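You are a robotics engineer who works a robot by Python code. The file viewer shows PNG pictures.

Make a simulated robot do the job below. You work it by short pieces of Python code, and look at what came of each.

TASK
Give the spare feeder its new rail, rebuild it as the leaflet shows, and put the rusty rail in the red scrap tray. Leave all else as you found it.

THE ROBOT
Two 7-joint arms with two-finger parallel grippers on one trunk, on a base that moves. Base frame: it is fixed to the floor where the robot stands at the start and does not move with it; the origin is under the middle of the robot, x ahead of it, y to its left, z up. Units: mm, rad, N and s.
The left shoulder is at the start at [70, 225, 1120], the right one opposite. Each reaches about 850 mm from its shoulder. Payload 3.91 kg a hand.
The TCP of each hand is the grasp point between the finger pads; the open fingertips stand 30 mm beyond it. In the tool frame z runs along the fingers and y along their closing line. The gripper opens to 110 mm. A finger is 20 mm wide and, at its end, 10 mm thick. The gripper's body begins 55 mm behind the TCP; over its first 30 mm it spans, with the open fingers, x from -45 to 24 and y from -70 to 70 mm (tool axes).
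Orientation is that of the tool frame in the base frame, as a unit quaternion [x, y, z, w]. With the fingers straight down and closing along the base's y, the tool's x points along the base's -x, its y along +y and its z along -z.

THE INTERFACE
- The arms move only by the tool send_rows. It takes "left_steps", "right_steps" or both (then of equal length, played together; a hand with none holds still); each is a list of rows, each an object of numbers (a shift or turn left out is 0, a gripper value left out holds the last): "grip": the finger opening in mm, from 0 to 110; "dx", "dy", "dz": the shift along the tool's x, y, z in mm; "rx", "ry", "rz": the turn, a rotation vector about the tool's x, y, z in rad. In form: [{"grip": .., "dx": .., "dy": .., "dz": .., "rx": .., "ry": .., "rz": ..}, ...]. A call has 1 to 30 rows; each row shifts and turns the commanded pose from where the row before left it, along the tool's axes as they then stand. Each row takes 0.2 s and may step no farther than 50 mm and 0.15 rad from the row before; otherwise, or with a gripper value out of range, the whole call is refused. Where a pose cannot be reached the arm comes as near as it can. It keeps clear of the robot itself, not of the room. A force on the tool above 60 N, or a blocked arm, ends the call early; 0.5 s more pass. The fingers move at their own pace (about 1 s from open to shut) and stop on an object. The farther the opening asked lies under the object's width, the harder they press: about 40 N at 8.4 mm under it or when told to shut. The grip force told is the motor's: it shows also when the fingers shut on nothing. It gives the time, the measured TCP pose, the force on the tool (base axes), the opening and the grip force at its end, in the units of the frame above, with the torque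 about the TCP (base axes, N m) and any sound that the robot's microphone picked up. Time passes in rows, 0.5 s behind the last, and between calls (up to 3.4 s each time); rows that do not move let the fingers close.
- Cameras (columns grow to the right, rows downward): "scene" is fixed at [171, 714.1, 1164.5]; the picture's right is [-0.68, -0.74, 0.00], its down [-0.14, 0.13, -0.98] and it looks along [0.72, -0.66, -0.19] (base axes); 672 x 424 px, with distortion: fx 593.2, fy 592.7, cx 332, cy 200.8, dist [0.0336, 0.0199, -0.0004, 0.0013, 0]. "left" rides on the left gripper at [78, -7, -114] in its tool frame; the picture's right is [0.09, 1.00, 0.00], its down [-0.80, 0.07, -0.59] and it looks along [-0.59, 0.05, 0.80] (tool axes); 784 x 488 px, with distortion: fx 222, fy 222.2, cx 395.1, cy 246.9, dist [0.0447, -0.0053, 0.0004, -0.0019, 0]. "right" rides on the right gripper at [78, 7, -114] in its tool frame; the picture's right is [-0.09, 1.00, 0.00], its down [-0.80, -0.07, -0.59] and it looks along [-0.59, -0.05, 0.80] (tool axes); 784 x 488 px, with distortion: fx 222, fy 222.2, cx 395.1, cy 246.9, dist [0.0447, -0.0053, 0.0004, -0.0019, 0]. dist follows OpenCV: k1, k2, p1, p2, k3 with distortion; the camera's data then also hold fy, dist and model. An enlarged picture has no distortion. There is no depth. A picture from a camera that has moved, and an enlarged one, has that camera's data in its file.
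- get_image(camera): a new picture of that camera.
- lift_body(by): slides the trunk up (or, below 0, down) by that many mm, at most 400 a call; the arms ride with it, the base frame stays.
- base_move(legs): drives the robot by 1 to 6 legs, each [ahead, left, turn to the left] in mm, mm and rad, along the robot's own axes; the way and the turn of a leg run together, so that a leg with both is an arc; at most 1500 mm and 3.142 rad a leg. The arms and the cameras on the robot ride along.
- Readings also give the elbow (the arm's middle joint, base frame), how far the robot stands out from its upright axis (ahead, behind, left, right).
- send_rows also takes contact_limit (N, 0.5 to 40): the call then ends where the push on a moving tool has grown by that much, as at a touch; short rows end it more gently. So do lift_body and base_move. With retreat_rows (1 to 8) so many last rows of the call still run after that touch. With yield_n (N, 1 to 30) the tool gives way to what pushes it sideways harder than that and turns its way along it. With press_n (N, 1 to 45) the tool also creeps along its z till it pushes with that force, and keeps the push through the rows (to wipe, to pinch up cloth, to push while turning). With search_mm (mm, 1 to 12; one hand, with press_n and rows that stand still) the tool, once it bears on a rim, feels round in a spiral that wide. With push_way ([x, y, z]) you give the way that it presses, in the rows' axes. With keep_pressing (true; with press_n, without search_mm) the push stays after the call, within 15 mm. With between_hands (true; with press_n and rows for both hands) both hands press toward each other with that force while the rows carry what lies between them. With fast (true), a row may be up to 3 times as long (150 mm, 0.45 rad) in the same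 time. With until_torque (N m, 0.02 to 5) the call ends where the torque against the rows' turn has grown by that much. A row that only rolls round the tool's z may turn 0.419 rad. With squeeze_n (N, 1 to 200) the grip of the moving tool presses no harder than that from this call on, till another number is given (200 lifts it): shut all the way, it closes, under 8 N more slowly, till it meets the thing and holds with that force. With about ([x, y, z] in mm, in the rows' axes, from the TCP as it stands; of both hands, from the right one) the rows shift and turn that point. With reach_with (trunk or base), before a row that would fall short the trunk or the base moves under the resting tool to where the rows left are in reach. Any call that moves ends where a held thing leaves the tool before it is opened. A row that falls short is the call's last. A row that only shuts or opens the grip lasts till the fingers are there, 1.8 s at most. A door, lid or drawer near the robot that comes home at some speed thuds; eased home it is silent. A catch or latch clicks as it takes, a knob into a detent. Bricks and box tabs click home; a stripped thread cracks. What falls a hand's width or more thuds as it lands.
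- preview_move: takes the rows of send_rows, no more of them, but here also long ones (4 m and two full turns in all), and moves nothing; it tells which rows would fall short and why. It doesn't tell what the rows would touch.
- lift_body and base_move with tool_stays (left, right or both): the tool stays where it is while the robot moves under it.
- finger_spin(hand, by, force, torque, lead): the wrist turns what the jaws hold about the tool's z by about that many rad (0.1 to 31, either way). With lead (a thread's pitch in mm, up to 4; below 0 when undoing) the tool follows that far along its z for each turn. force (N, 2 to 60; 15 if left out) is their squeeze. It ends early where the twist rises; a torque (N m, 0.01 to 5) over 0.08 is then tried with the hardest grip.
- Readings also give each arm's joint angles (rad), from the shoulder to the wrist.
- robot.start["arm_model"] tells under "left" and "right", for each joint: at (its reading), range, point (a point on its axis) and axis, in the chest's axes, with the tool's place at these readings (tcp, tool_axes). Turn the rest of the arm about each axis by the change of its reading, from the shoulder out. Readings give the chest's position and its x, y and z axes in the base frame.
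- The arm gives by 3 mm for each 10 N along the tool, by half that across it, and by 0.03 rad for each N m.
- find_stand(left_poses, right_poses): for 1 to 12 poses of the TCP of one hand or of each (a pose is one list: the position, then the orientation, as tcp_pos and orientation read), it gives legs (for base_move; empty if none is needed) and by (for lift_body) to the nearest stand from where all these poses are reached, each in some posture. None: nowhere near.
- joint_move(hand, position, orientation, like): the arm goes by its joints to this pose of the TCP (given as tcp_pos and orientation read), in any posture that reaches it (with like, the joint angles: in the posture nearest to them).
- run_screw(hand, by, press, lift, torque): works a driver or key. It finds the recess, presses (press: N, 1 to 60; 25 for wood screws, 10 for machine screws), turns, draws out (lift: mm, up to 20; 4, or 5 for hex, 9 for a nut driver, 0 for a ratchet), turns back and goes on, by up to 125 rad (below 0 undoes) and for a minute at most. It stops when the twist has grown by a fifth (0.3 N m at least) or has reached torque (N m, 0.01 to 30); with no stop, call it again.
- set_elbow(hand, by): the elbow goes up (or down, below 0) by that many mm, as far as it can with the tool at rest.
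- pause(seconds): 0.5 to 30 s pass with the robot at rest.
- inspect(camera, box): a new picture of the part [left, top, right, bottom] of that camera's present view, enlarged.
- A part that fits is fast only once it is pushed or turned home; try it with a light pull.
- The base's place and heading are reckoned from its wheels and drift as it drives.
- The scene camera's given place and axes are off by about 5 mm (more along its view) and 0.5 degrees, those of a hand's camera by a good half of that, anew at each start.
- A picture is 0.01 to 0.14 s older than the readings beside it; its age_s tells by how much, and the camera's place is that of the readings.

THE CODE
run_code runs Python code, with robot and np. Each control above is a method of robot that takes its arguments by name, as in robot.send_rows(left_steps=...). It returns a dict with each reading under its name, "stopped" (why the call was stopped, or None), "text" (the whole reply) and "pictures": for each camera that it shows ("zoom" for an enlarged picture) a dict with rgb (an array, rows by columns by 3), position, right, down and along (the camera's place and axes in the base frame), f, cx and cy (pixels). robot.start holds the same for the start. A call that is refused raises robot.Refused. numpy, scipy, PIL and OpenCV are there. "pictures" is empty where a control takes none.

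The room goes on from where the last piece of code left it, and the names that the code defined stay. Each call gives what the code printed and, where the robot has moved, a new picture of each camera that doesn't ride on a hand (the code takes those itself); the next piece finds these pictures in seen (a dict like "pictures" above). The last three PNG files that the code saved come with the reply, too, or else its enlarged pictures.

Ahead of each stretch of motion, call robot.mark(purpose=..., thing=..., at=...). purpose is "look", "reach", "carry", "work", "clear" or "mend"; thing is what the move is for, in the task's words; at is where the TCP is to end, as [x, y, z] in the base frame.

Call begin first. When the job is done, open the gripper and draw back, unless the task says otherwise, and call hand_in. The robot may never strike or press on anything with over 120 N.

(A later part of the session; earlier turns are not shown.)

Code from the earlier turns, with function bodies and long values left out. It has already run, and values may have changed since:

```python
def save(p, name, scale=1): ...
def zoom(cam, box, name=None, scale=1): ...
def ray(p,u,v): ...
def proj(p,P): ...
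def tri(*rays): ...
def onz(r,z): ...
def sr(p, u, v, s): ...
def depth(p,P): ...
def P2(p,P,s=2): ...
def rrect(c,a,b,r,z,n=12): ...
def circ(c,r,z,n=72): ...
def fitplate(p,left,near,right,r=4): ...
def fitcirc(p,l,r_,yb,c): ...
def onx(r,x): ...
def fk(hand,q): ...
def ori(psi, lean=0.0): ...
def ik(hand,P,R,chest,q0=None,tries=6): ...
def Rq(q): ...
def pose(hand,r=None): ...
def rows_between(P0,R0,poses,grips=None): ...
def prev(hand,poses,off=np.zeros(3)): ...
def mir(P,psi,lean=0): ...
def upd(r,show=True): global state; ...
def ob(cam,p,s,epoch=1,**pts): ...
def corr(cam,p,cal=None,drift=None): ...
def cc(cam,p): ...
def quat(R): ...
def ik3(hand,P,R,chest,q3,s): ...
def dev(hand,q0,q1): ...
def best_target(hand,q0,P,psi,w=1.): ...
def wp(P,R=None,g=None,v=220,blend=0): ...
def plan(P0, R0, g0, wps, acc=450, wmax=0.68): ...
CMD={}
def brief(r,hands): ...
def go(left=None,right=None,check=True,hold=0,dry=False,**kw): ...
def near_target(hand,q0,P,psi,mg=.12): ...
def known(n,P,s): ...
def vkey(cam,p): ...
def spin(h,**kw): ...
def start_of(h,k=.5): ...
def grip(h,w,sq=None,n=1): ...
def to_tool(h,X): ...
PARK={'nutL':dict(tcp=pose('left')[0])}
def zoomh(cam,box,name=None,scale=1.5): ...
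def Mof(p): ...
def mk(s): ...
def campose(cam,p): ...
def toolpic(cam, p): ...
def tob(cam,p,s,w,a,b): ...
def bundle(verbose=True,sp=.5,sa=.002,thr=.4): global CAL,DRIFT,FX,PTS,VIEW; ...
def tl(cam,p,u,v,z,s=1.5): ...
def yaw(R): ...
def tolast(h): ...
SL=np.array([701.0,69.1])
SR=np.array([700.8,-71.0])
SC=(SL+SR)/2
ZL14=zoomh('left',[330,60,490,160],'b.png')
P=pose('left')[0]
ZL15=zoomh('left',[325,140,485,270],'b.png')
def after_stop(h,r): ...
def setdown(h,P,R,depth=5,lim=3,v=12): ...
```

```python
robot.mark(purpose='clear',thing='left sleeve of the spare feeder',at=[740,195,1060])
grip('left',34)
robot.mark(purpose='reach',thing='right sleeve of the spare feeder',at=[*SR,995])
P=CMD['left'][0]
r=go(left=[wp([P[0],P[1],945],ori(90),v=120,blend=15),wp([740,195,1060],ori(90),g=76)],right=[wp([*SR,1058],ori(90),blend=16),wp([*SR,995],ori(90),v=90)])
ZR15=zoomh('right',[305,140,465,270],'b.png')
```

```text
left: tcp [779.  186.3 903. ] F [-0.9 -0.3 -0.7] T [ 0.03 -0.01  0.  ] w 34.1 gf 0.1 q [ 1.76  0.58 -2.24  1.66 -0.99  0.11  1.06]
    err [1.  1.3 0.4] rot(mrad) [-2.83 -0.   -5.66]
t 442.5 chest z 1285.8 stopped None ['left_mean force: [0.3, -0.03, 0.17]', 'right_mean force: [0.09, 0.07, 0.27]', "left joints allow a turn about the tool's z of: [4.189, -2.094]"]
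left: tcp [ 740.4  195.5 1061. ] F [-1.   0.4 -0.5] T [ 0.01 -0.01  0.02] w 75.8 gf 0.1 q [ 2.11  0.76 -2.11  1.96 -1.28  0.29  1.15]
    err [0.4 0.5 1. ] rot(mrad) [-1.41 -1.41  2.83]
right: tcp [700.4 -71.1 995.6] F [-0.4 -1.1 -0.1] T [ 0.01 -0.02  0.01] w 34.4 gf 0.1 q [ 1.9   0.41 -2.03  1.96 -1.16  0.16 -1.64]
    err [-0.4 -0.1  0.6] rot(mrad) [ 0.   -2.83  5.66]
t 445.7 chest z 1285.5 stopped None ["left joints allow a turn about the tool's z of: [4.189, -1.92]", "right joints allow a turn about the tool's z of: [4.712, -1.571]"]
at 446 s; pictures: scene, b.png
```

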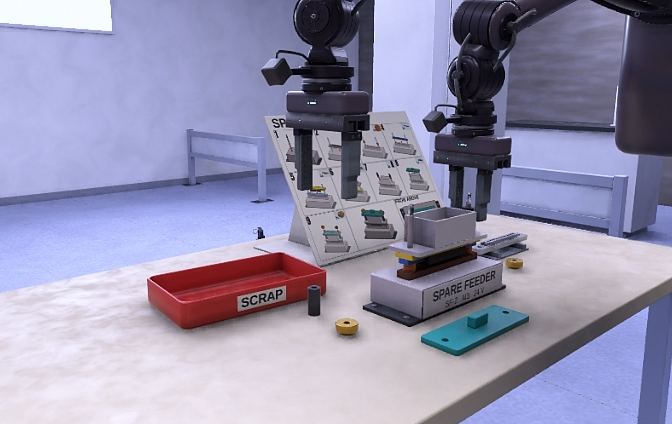

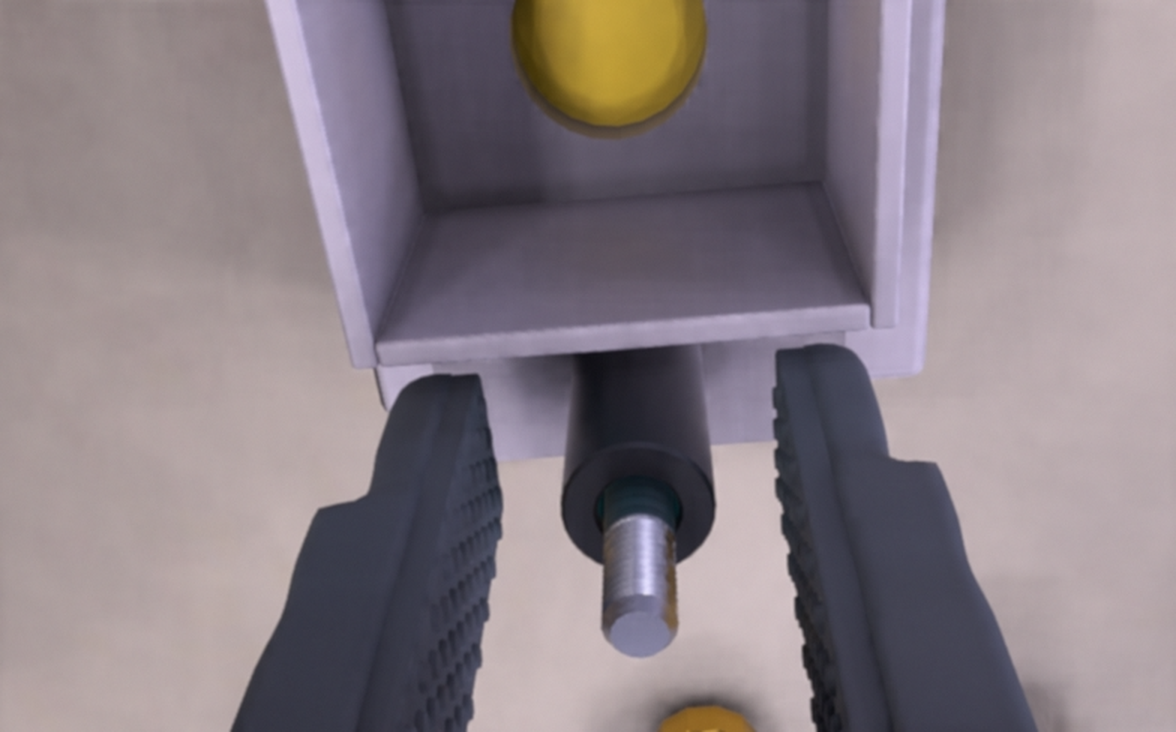

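```python
print('stud',tl('right',ZR15,640,635,-11.6),'sleeve top',tl('right',ZR15,639,505,11.3))
grip('right',0,20)
robot.mark(purpose='carry',thing='right sleeve of the spare feeder',at=[635,-225,902])
r=go(right=[wp([*SR,1082],ori(90),v=90,blend=12),wp([637,-225,1065],ori(90),blend=70),wp([635,-225,908],ori(90))])
r=setdown('right',[635,-225,901],ori(90))
PARK['sleeveR']=dict(tcp=CMD['right'][0])
ZR16=zoomh('right',[305,140,465,270],'b.png')
```

```text
stud [ -0.6    0.58 -11.6 ] sleeve top [ 0.36  0.59 11.3 ]
right: tcp [698.9 -71.  996.9] F [ 1.1 -1.5  0.2] T [ 0.   -0.01 -0.01] w 17.1 gf 18.5 q [ 1.91  0.41 -2.02  1.96 -1.17  0.16 -1.63]
    err [-1.9  0.   1.9] rot(mrad) [-2.83  0.    4.24]
t 446.9 chest z 1285.5 stopped None ['left_mean force: [-0.09, -0.06, 0.09]', 'right_mean force: [0.11, -0.14, -0.4]', "right joints allow a turn about the tool's z of: [4.712, -1.571]"]
right: tcp [ 635.3 -225.3  906.6] F [0.6 0.5 0.1] T [-0.03  0.02 -0.01] w 17.1 gf 18.5 q [ 1.71  0.97 -2.18  2.17 -1.11 -0.21 -2.02]
    err [ 0.3 -0.3 -1.4] rot(mrad) [ 0.   -2.83  2.83]
t 450.7 chest z 1286.7 stopped None ["right joints allow a turn about the tool's z of: [5.061, -1.047]"]
right: tcp [ 636.1 -225.1  902.5] F [ 0.5 -0.3 -0.4] T [-0.01 -0.04  0.03] w 17.1 gf 18.5 q [ 1.69  0.96 -2.18  2.16 -1.1  -0.22 -2.03]
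    err [ 1.1 -0.1  6.5] rot(mrad) [-0.   -0.    2.83]
t 452.1 chest z 1286.6 stopped stopped in row 5 (right hand): the force on the tool changed by as much as was asked; the commanded pose now lies on the row's line, as far along as the tool got ["right joints allow a turn about the tool's z of: [5.061, -1.047]", "stopped in row 5 (right hand): the force on the tool changed by as much as was asked; the commanded pose now lies on the row's line, as far along as the tool got"]
at 452 s; pictures: scene, b.png
```

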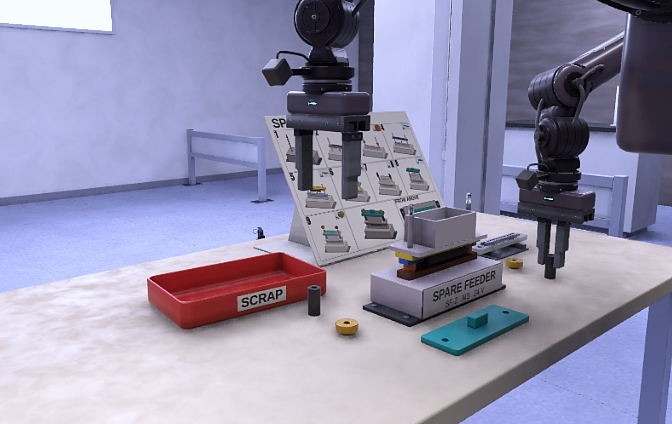

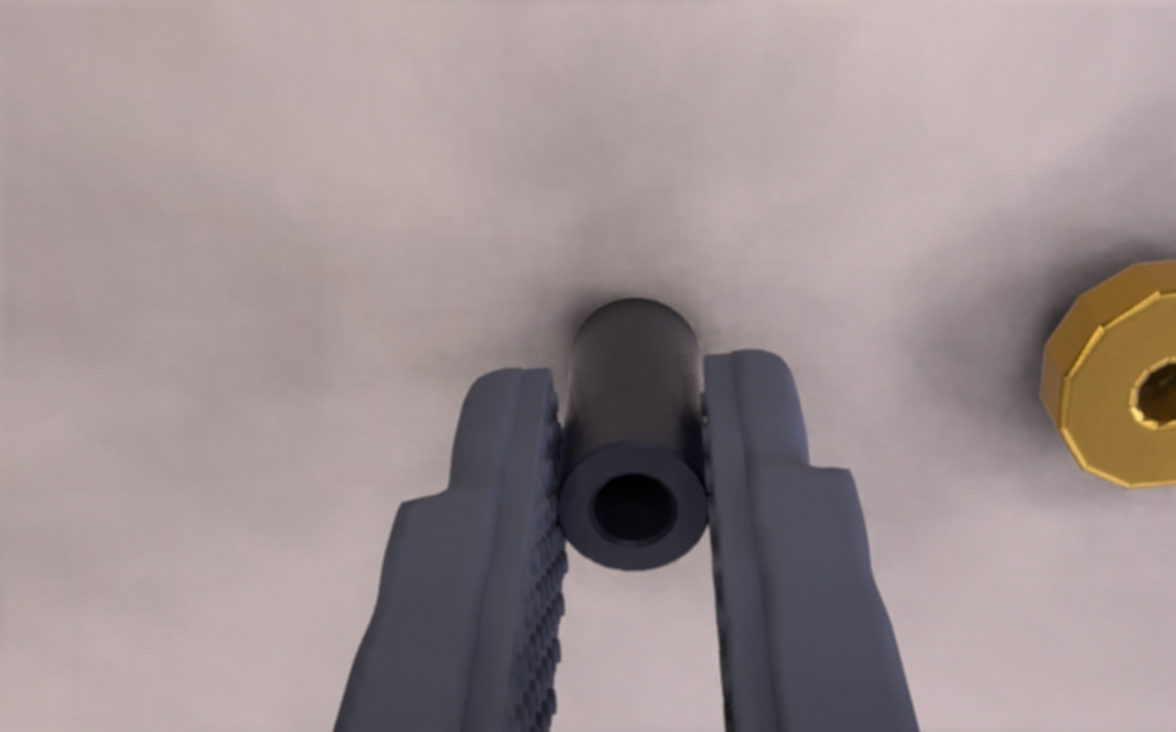

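```python
robot.mark(purpose='clear',thing='right sleeve of the spare feeder',at=[670,-225,1050])
grip('right',34)
robot.mark(purpose='reach',thing='hopper of the spare feeder',at=[*SC,995])
P=CMD['right'][0]
r=go(right=[wp([P[0],P[1],945],ori(90),v=120,blend=15),wp([670,-225,1050],ori(90))],left=[wp([*SC,1058],ori(90),blend=20),wp([*SC,995],ori(90),v=90)])
ZL17=zoomh('left',[265,50,535,290],'b.png')
```

```text
right: tcp [ 635.6 -225.2  902.7] F [ 0.3  0.2 -0.4] T [0.   0.01 0.01] w 34.1 gf 0.2 q [ 1.69  0.96 -2.18  2.16 -1.1  -0.22 -2.03]
    err [ 0.6 -0.2  0.2] rot(mrad) [-0.   -0.    2.83]
t 452.9 chest z 1286.6 stopped None ['left_mean force: [0.24, -0.2, 0.03]', 'right_mean force: [-0.17, 0.03, 0.1]', "right joints allow a turn about the tool's z of: [5.061, -1.047]"]
left: tcp [703.2  -1.8 997.1] F [-0.9  0.1 -0.3] T [ 0.03  0.02 -0.02] w 75.8 gf 0.1 q [ 1.87  0.2  -1.97  1.81 -1.17  0.2   1.6 ]
    err [ 2.3  -0.85  2.1 ] rot(mrad) [ 0.   -2.83  2.83]
right: tcp [ 670.6 -226.1 1049.2] F [ 1.   0.4 -0.4] T [-0.01  0.01 -0.01] w 34.1 gf 0.0 q [ 2.15  0.97 -2.12  2.23 -1.33  0.21 -1.95]
    err [ 0.6 -1.1 -0.8] rot(mrad) [0.   0.   2.83]
t 456.1 chest z 1286.0 stopped None ["left joints allow a turn about the tool's z of: [4.887, -1.396]", "right joints allow a turn about the tool's z of: [4.887, -1.047]"]
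at 456 s; pictures: scene, b.png
```

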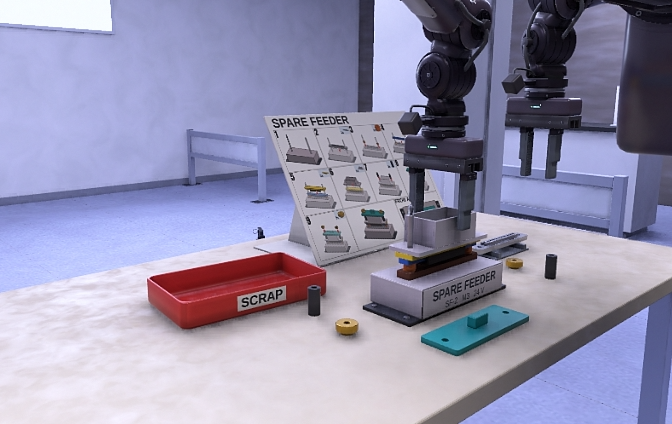

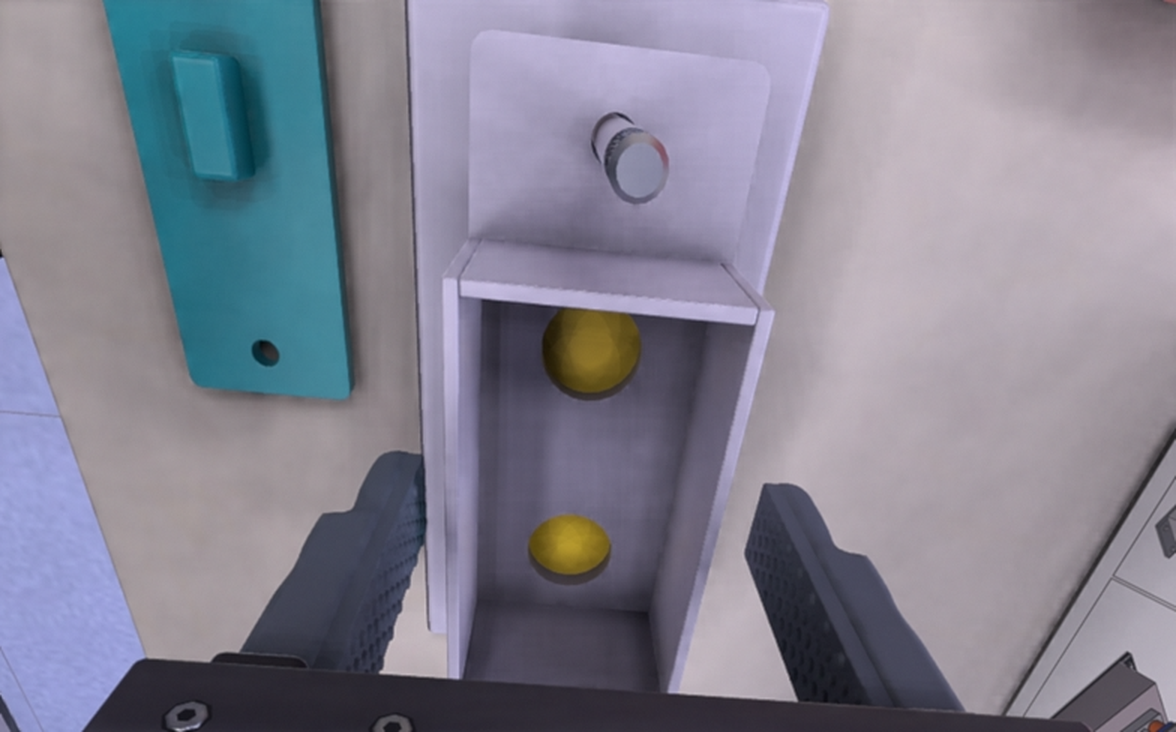

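```python
s=tl('left',ZL17,638,171,-10.5); print('stud',s,[tl('left',ZL17,u,v,12.3) for u,v in ((444,279),(774,312),(449,670),(681,690))])
grip('left',0,25)
robot.mark(purpose='carry',thing='hopper of the spare feeder',at=[625,262,908])
r=go(left=[wp([*SC,1086],ori(90),v=80,blend=10),wp([650,225,1070],ori(90),blend=60),wp([625,262,980],ori(90),blend=30),wp([625,262,915],ori(90))])
ZL18=zoomh('left',[265,50,535,290],'b.png')
```

```text
stud [ 70.45  -2.4  -10.5 ] [array([ 50.37, -30.75,  12.3 ]), array([50.17, 26.05, 12.3 ]), array([-38.63, -31.24,  12.3 ]), array([-40.09,  26.39,  12.3 ])]
left: tcp [701.4  -1.  997.5] F [-4.   0.3  2.3] T [0.15 0.18 0.05] w 56.9 gf 23.0 q [ 1.87  0.2  -1.97  1.8  -1.17  0.21  1.59]
    err [ 0.5  -0.05  2.5 ] rot(mrad) [0.   2.83 0.  ]
t 457.2 chest z 1284.7 stopped None ['left_mean force: [-1.53, -0.11, 0.27]', 'right_mean force: [-0.06, -0.01, -0.12]', "left joints allow a turn about the tool's z of: [4.887, -1.396]"]
left: tcp [624.5 260.7 914.4] F [ 0.3  0.6 -1.2] T [ 0.02 -0.03 -0.01] w 56.9 gf 23.1 q [ 1.78  1.15 -2.23  2.23 -1.14 -0.21  1.01]
    err [-0.5 -1.3 -0.6] rot(mrad) [ 2.83 -2.83  2.83]
t 461.6 chest z 1280.8 stopped None ["left joints allow a turn about the tool's z of: [4.014, -1.92]"]
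at 462 s; pictures: scene, b.png
```

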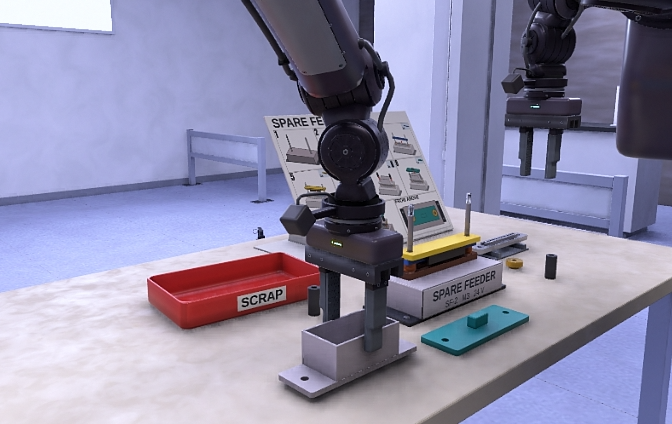

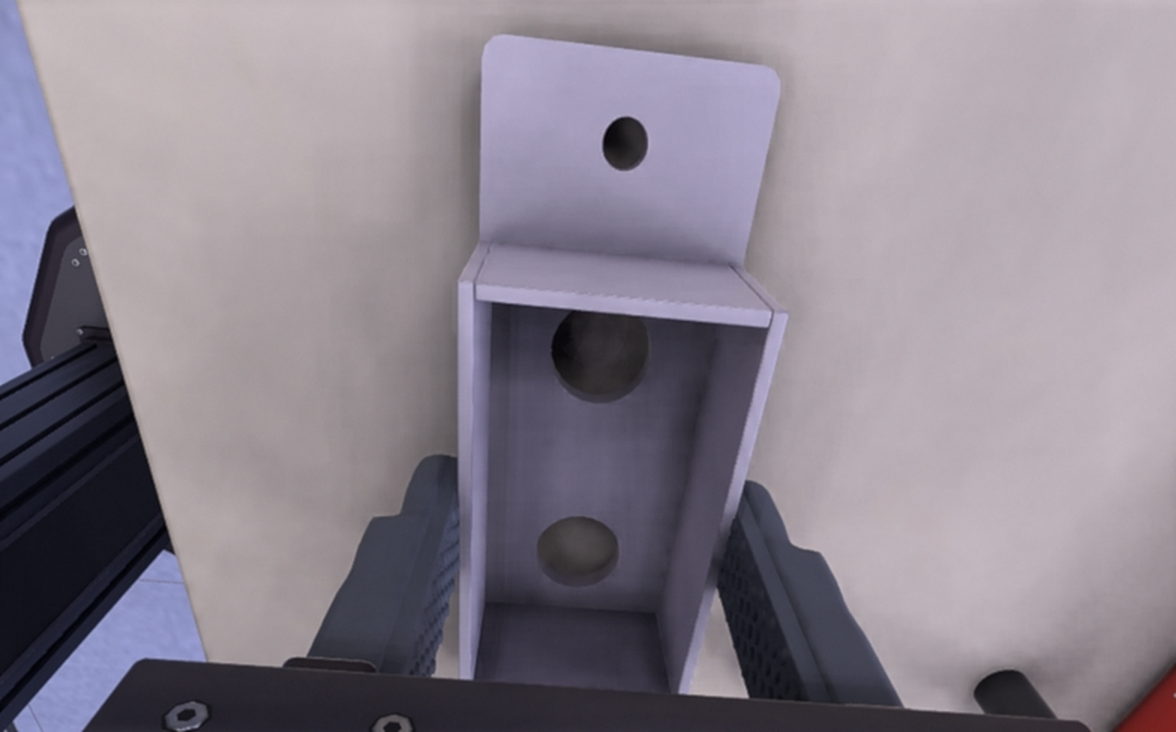

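```python
print('hole',tl('left',ZL18,625,143,52.5),[tl('left',ZL18,u,v,12.5) for u,v in ((459,280),(788,314),(461,676),(692,690))])
r=setdown('left',[625,262,909],ori(90))
PARK['hopper']=dict(tcp=CMD['left'][0],meas=pose('left')[0])
robot.mark(purpose='clear',thing='hopper of the spare feeder',at=[625,262,950])
grip('left',74)
ZS8=zoom('scene',[385,200,495,290],'a.png',2)
robot.mark(purpose='reach',thing='yellow brush plate of the spare feeder',at=[*SC,958])
P=CMD['left'][0]
r=go(left=[wp([P[0],P[1],955],ori(90),v=120,blend=15),wp([665,190,1055],ori(90),g=48,blend=45),wp([*SC,1052],ori(90),blend=25),wp([*SC,958],ori(90),v=110)])
ZL19=zoomh('left',[265,50,535,290],'b.png')
```

```text
hole [70.23 -0.25 52.5 ] [array([ 50.39, -28.26,  12.5 ]), array([50.02, 28.61, 12.5 ]), array([-40.54, -28.35,  12.5 ]), array([-40.03,  29.19,  12.5 ])]
left: tcp [627.2 262.6 909.1] F [ 0.2 -0.2 -0.5] T [-0.05 -0.03 -0.03] w 56.9 gf 22.9 q [ 1.71  1.16 -2.16  2.21 -1.16 -0.23  0.99]
    err [2.2 0.6 5.1] rot(mrad) [ 1.41 -1.41  2.83]
t 463.1 chest z 1281.5 stopped stopped in row 5 (left hand): the force on the tool changed by as much as was asked; the commanded pose now lies on the row's line, as far along as the tool got ["left joints allow a turn about the tool's z of: [4.014, -1.92]", "stopped in row 5 (left hand): the force on the tool changed by as much as was asked; the commanded pose now lies on the row's line, as far along as the tool got"]
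left: tcp [625.4 261.7 908.4] F [ 0.  -0.7 -0.2] T [0.01 0.02 0.  ] w 74.1 gf 0.0 q [ 1.71  1.16 -2.16  2.21 -1.15 -0.23  0.99]
    err [ 0.4 -0.3 -0.7] rot(mrad) [ 1.41 -1.41 -0.  ]
t 463.8 chest z 1281.6 stopped None ['left_mean force: [-0.07, -0.28, -0.06]', 'right_mean force: [-0.07, 0.07, -0.1]', "left joints allow a turn about the tool's z of: [4.014, -1.92]"]
left: tcp [702.1  -1.5 957.9] F [ 0.5 -0.6 -0.1] T [-0.03 -0.01  0.02] w 48.2 gf 0.1 q [ 1.79  0.17 -2.04  1.76 -1.11  0.13  1.58]
    err [ 1.2  -0.55 -0.1 ] rot(mrad) [0.   2.83 1.41]
t 467.3 chest z 1290.1 stopped None ["left joints allow a turn about the tool's z of: [4.887, -1.571]"]
at 467 s; pictures: scene, a.png, b.png
```

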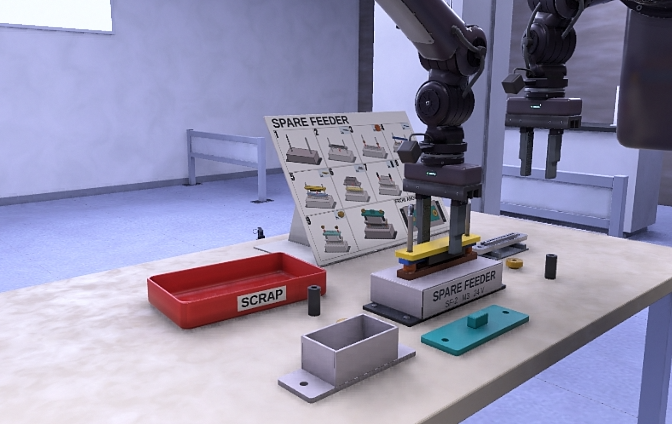

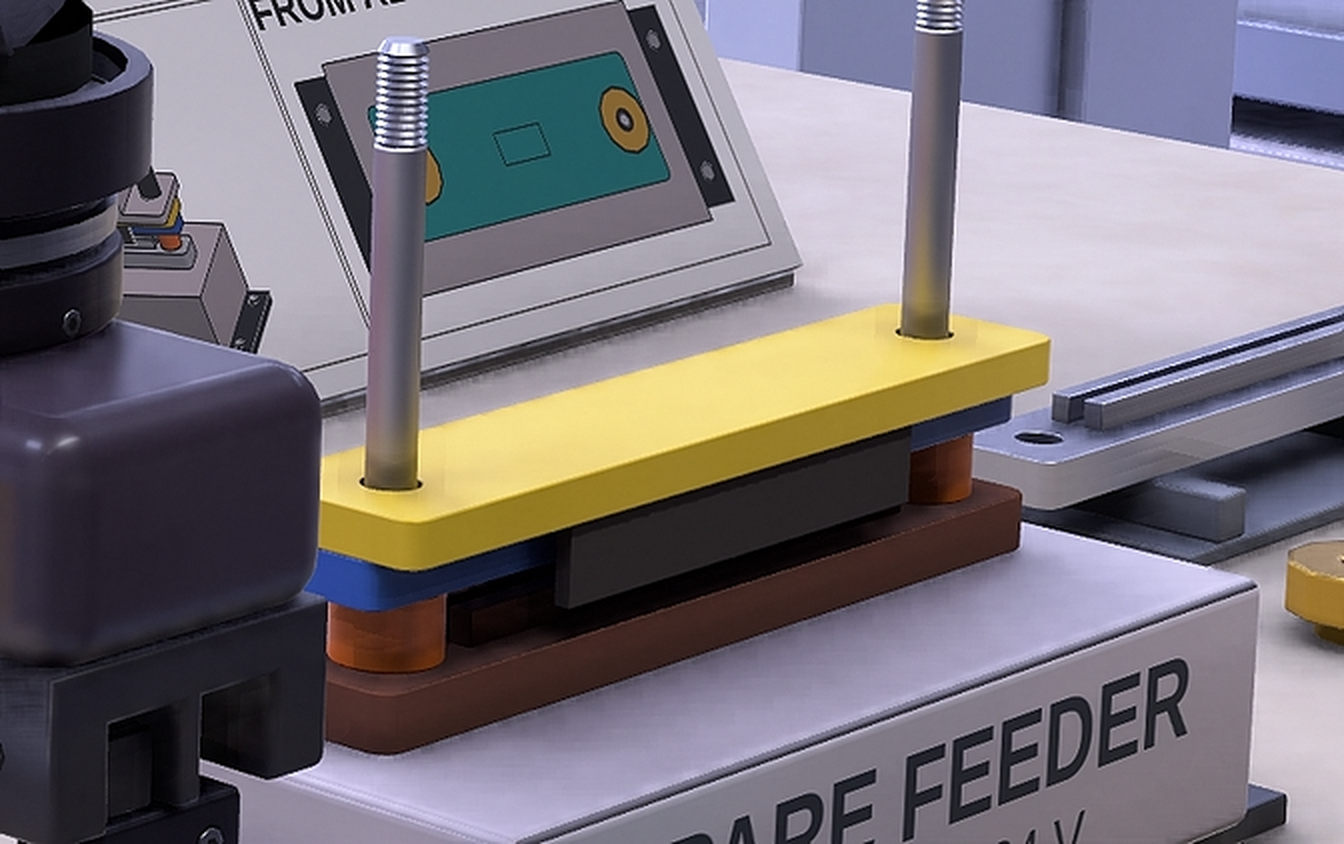

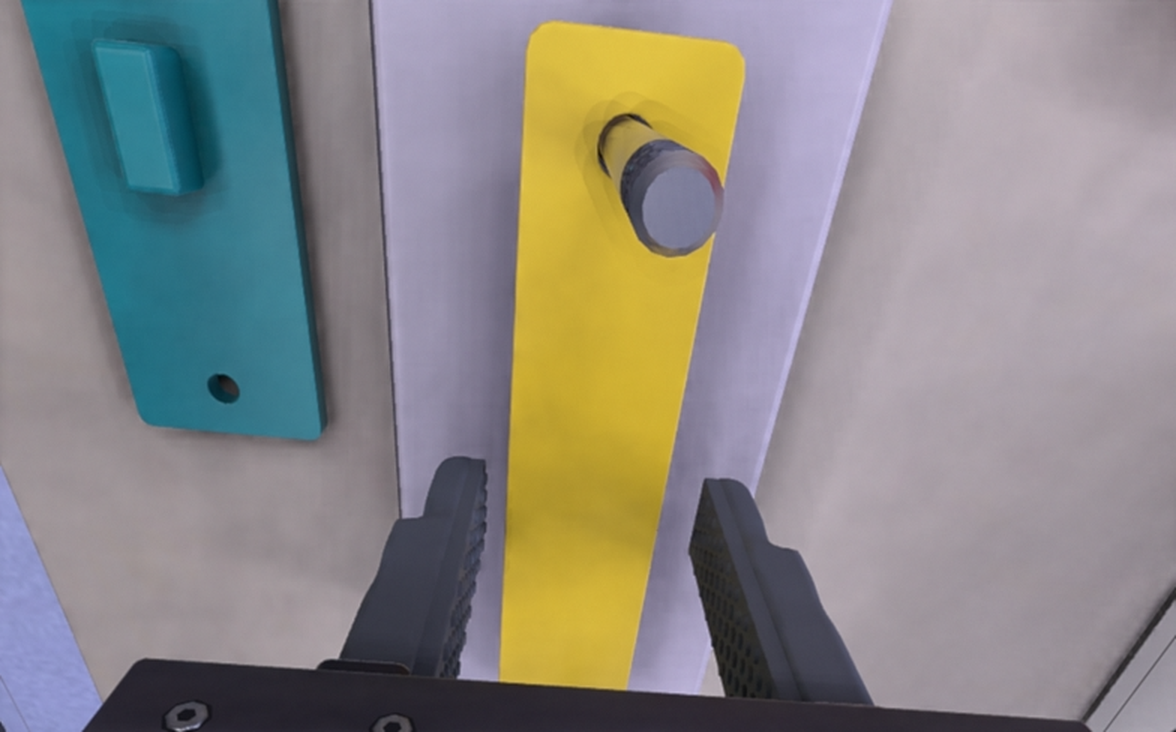

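```python
print('stud',tl('left',ZL19,678,208,-49.2),'plate',[tl('left',ZL19,u,v,19.8) for u,v in ((527,60),(745,75),(501,675),(630,685))])
grip('left',0,25)
robot.mark(purpose='carry',thing='yellow brush plate of the spare feeder',at=[607,262,924.4])
r=go(left=[wp([*SC,1056],ori(90),v=80,blend=10),wp([645,215,1048],ori(90),blend=60),wp([607,262,985],ori(90),blend=25),wp([607,262,945],ori(90),v=120)])
ZL20=zoomh('left',[265,50,535,290],'b.png')
ZS9=zoom('scene',[285,270,445,400],'a.png',2)
```

```text
stud [ 71.09  -2.1  -49.2 ] plate [array([ 80.97, -18.71,  19.8 ]), array([82.14, 14.77, 19.8 ]), array([-46.09, -18.97,  19.8 ]), array([-46.56,  14.94,  19.8 ])]
left: tcp [701.8  -2.1 958.4] F [-2.4  0.4 -0.1] T [0.02 0.1  0.01] w 33.2 gf 22.4 q [ 1.79  0.17 -2.04  1.76 -1.11  0.14  1.58]
    err [ 0.9  -1.15  0.4 ] rot(mrad) [-2.83  5.66  2.83]
t 468.4 chest z 1289.7 stopped None ['left_mean force: [-1.38, 0.04, -0.21]', 'right_mean force: [0.14, 0.05, 0.05]', "left joints allow a turn about the tool's z of: [4.887, -1.571]"]
left: tcp [605.6 262.6 944.5] F [-0.3  0.  -0.2] T [ 0.02  0.02 -0.02] w 33.2 gf 21.9 q [ 1.87  1.22 -2.24  2.32 -1.21 -0.19  1.04]
    err [-1.4  0.6 -0.5] rot(mrad) [-1.41 -1.41  2.83]
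t 472.3 chest z 1289.6 stopped None ["left joints allow a turn about the tool's z of: [4.014, -1.92]"]
at 472 s; pictures: scene, b.png, a.png
```

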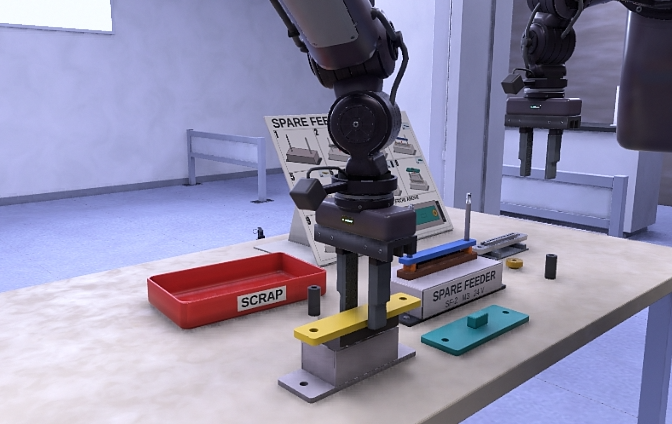

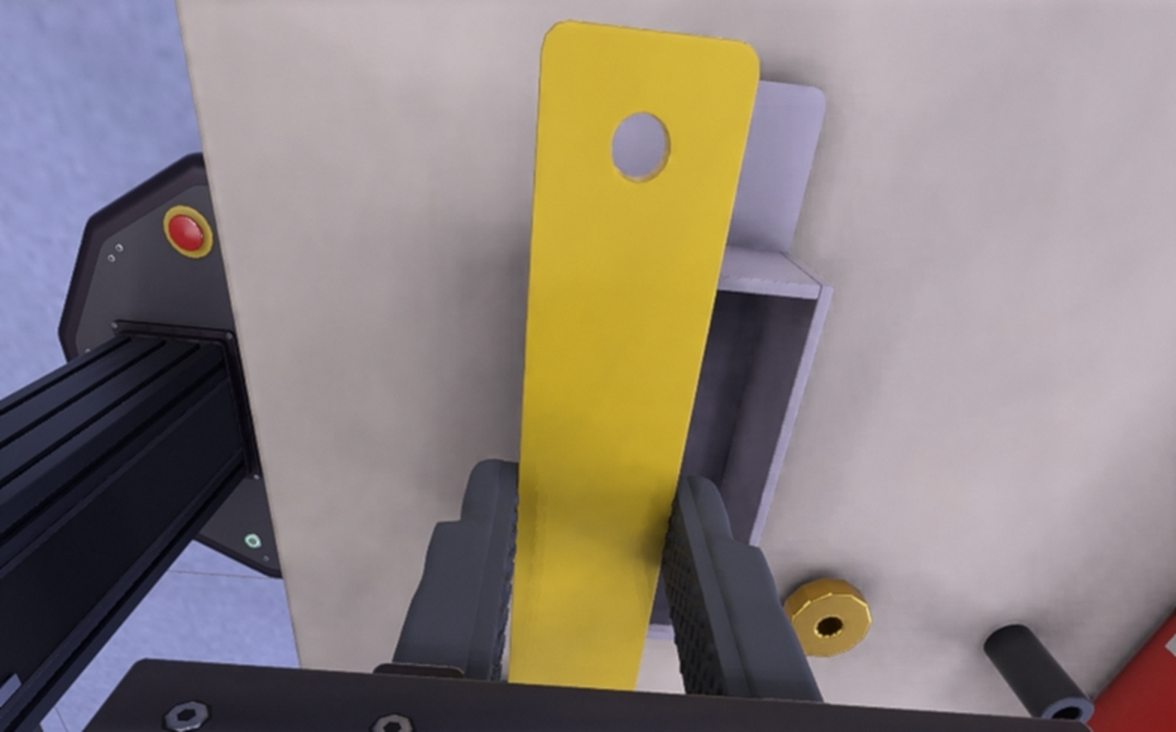

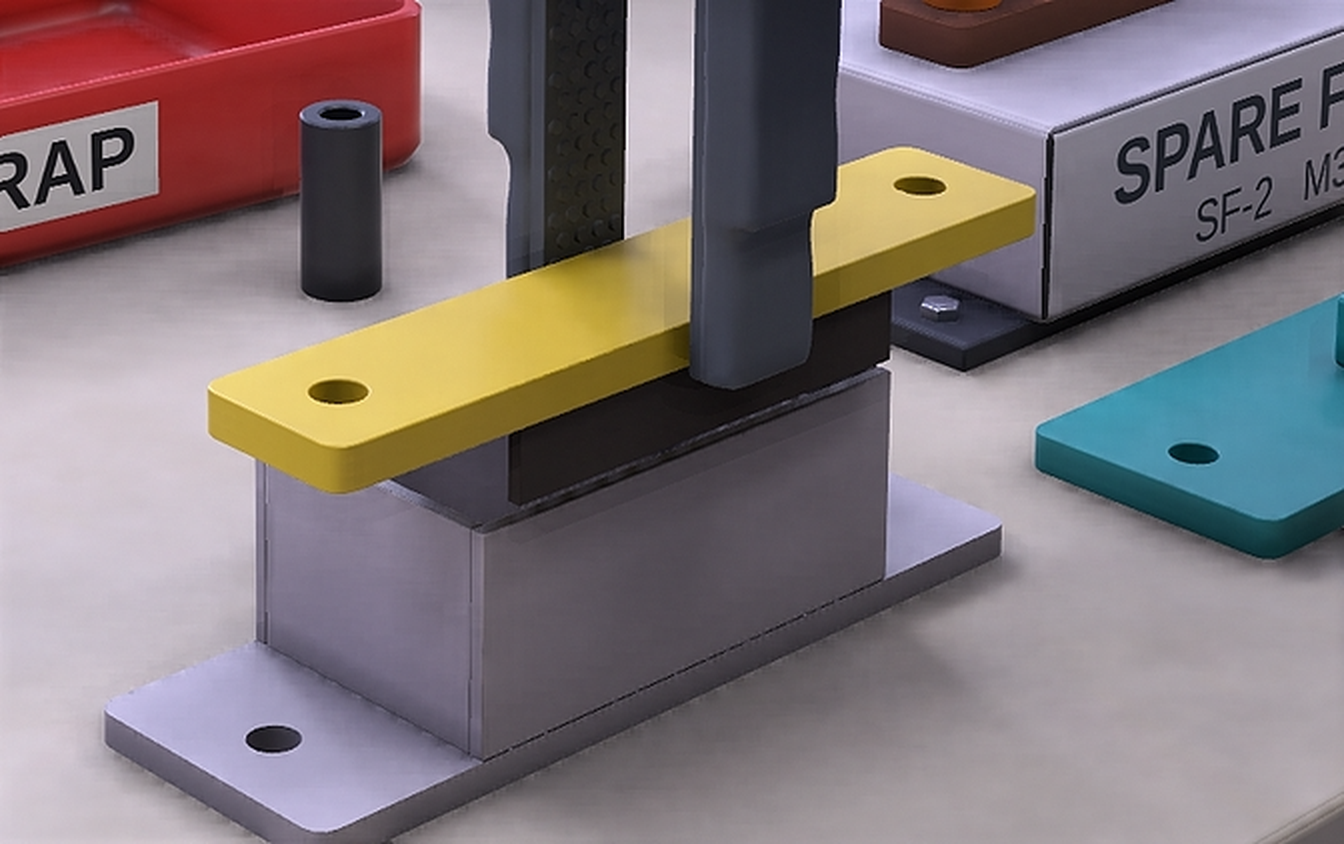

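```python
b=[tl('left',ZL20,u,v,47.9) for u,v in ((832,289),(766,540))]; print('back face',b,'front face y',b[0][1]-57)
print('hole',tl('left',ZL20,641,147,19.8))
sc=cc('scene',ZS9)
for u,v in ((508,503),(520,506),(889,358)): print([onz(sr(sc,u,v,2),z) for z in (902.,903.)])
print(onz(sr(sc,483,531,2),896.6),onz(sr(sc,889,370,2),896.6))
```

```text
back face [array([48.07, 47.91, 47.9 ]), array([-15.91,  49.84,  47.9 ])] front face y -9.085810558211008
hole [71.5   0.22 19.8 ]
[array([593.92, 308.92, 902.  ]), array([592.34, 310.43, 903.  ])]
[array([591.8 , 308.28, 902.  ]), array([590.23, 309.79, 903.  ])]
[array([591.59, 218.67, 902.  ]), array([590.02, 220.51, 903.  ])]
[597.55 311.01 896.6 ] [596.48 212.85 896.6 ]
at 472 s; pictures: none, as the robot has not moved
```

```python
r=go(left=[wp([608.3,262,919.5],ori(90),v=20)],contact_limit=3); after_stop('left',r)
if r['stopped'] and abs(pose('left')[0][2]-924.4)<3:
    PARK['yellow']=dict(tcp=CMD['left'][0],meas=pose('left')[0])
    robot.mark(purpose='clear',thing='yellow brush plate of the spare feeder',at=[608,262,960])
    grip('left',48)
ZS9=zoom('scene',[285,290,445,400],'a.png',2)
```

```text
left: tcp [607.6 263.2 936.8] F [-0.3  0.3 -1.7] T [-0.02  0.    0.02] w 33.2 gf 22.5 q [ 1.84  1.21 -2.23  2.31 -1.2  -0.2   1.03]
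    err [-0.7  1.2 17.3] rot(mrad) [-1.41  1.41  0.  ]
t 473.5 chest z 1286.3 stopped stopped in row 4 (left hand): the force on the tool changed by as much as was asked; the commanded pose now lies on the row's line, as far along as the tool got ["left joints allow a turn about the tool's z of: [4.014, -1.92]", "stopped in row 4 (left hand): the force on the tool changed by as much as was asked; the commanded pose now lies on the row's line, as far along as the tool got"]
at 474 s; pictures: scene, a.png
```

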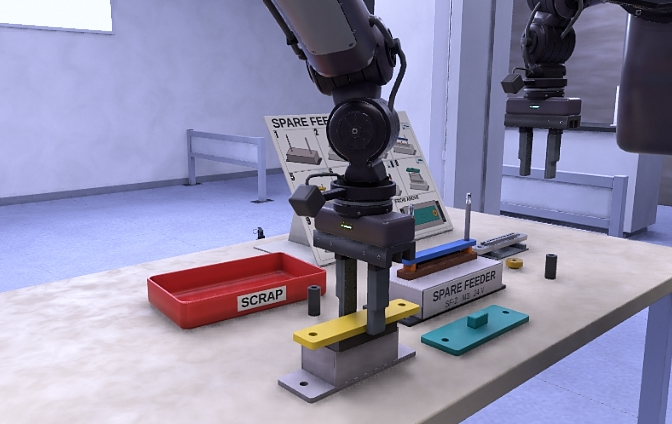

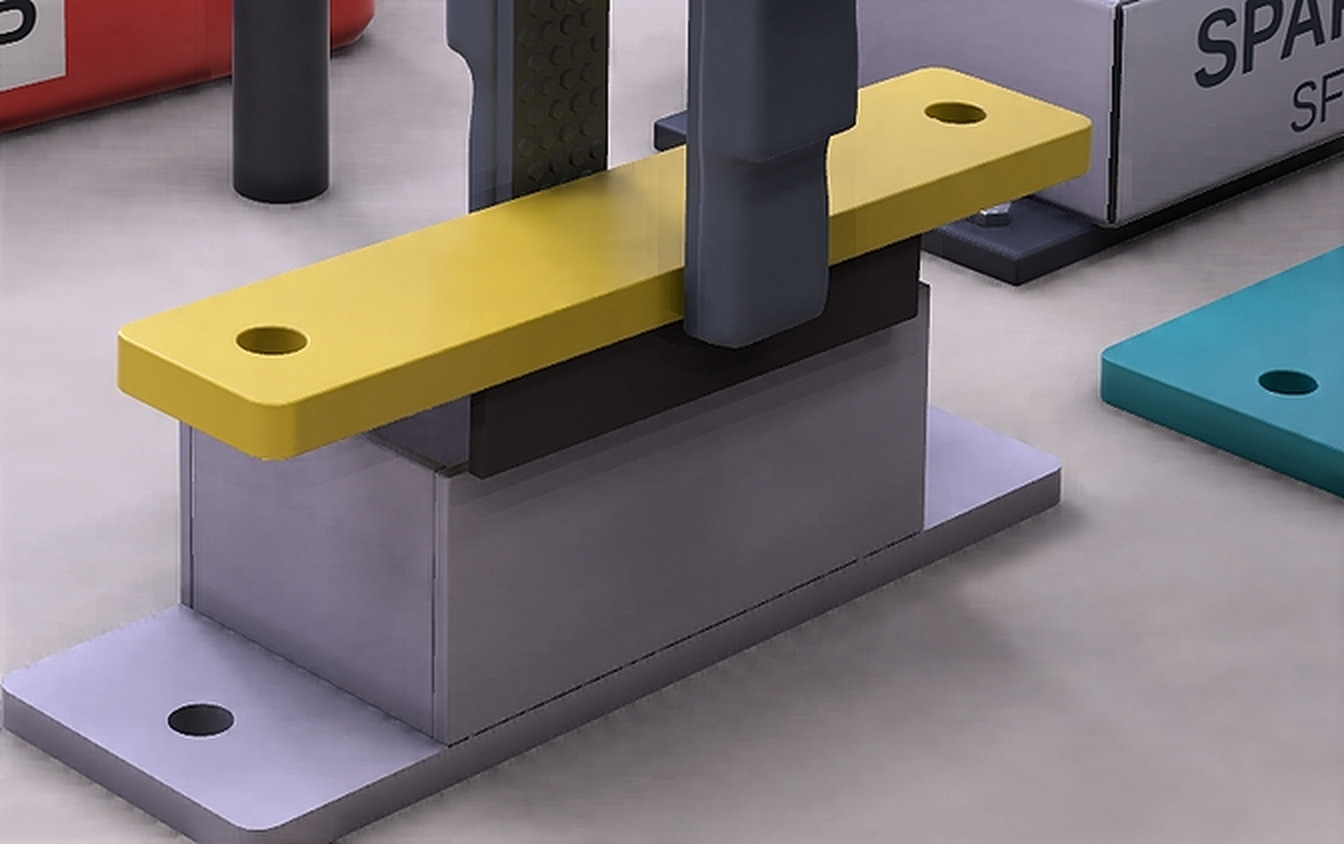

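```python
sc=cc('scene',ZS9)
def findz(p,a,b,d,s=2,z0=900):
    from scipy.optimize import brentq
    z=brentq(lambda z:np.linalg.norm(onz(sr(p,*a,s),z)-onz(sr(p,*b,s),z))-d,z0-40,z0+40); return onz(sr(p,*a,s),z),onz(sr(p,*b,s),z)
print('holes',findz(sc,(271.5,340),(955,113),140,z0=917))
print('hopper hole',onz(sr(sc,201,719,2),856.6),'hopper corners',[onz(sr(sc,u,v,2),z) for u,v,z in ((449,475,896.6),(929,286,896.6),(449,745,856.6),(924,531,856.6))])
for x in (590.5,591.5,592.5,593.5): print(x,[onx(sr(sc,u,v,2),x) for u,v in ((484,478),(484,393),(916,316),(921,238))])
ZL20=zoomh('left',[265,50,535,290],'b.png')
ZS10=zoom('scene',[315,325,375,363],'a.png',2)
```

```text
holes (array([633.23, 311.94, 904.94]), array([626.38, 172.1 , 904.94]))
hopper hole [626.15 331.45 856.6 ] hopper corners [array([597.22, 311.2 , 896.6 ]), array([595.77, 213.46, 896.6 ]), array([597.29, 311.01, 856.6 ]), array([596.31, 212.67, 856.6 ])]
590.5 [array([590.5 , 311.01, 898.41]), array([590.5 , 311.07, 910.7 ]), array([590.5 , 222.45, 896.06]), array([590.5 , 221.72, 908.12])]
591.5 [array([591.5 , 310.05, 897.76]), array([591.5 , 310.12, 910.08]), array([591.5 , 221.28, 895.41]), array([591.5 , 220.55, 907.5 ])]
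592.5 [array([592.5 , 309.1 , 897.12]), array([592.5 , 309.16, 909.46]), array([592.5 , 220.11, 894.76]), array([592.5 , 219.38, 906.87])]
593.5 [array([593.5 , 308.14, 896.47]), array([593.5 , 308.2 , 908.84]), array([593.5 , 218.95, 894.11]), array([593.5 , 218.21, 906.25])]
at 474 s; pictures: b.png, a.png
```

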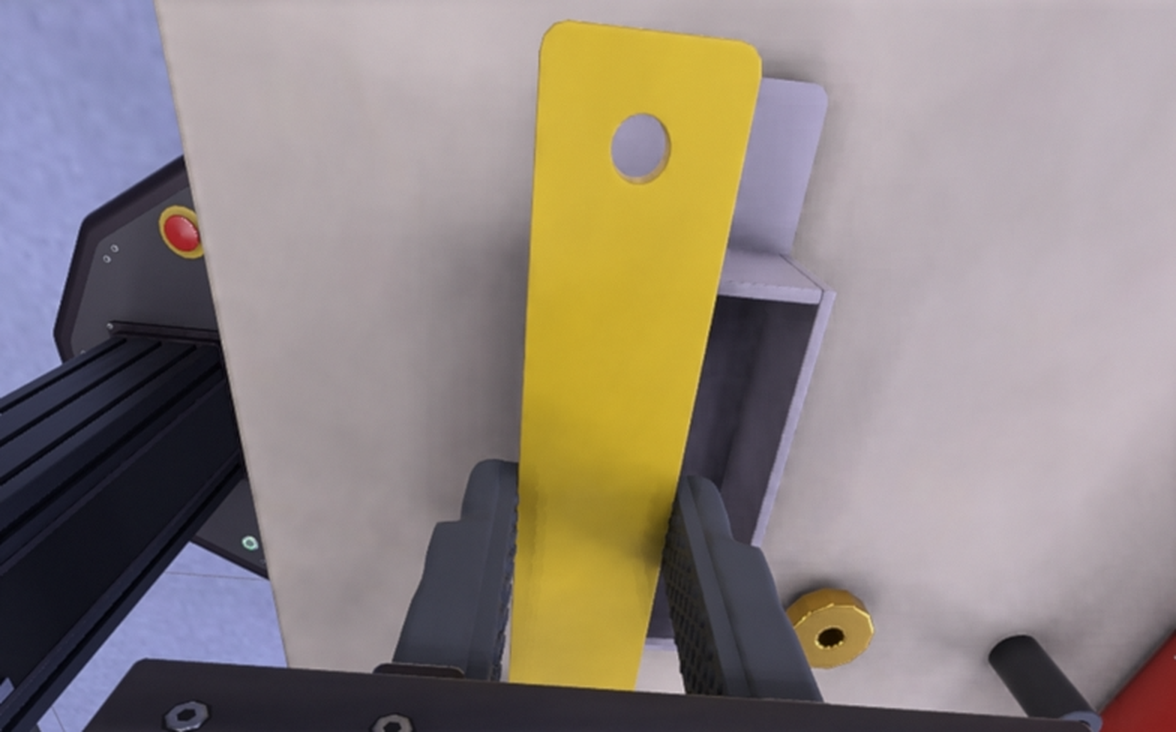

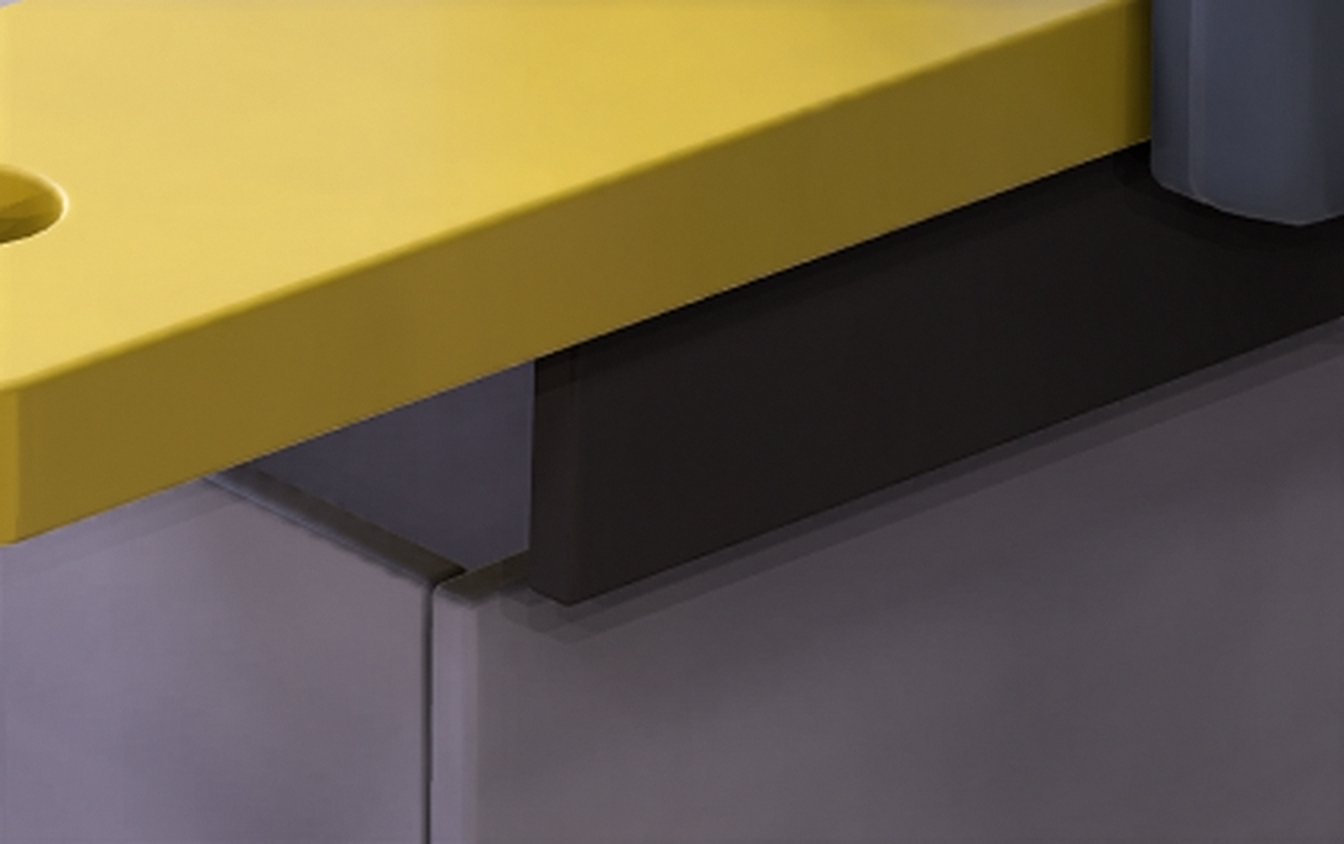

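```python
robot.mark(purpose='carry',thing='yellow brush plate of the spare feeder',at=[607.5,259.5,924.4])
Pc=CMD['left'][0]; CMD['left']=(np.array([607.4,262.6,936.8]),CMD['left'][1])
r=go(left=[wp([607.6,259.4,938],ori(90),v=15,blend=1),wp([607.8,259.4,919.5],ori(90),v=18)],contact_limit=3.5); after_stop('left',r)
ZS9=zoom('scene',[285,290,445,400],'a.png',2)
ZL20=zoomh('left',[265,50,535,290],'b.png')
```

```text
left: tcp [608.3 259.6 925.2] F [0.8 0.2 0.1] T [ 0.01 -0.01  0.  ] w 33.2 gf 22.5 q [ 1.71  1.2  -2.15  2.27 -1.19 -0.25  1.02]
    err [0.5 0.2 5.7] rot(mrad) [-1.41  1.41  2.83]
t 475.4 chest z 1289.7 stopped stopped in row 7 (left hand): the force on the tool changed by as much as was asked; the commanded pose now lies on the row's line, as far along as the tool got ["left joints allow a turn about the tool's z of: [4.014, -1.92]", "stopped in row 7 (left hand): the force on the tool changed by as much as was asked; the commanded pose now lies on the row's line, as far along as the tool got"]
at 475 s; pictures: scene, a.png, b.png
```

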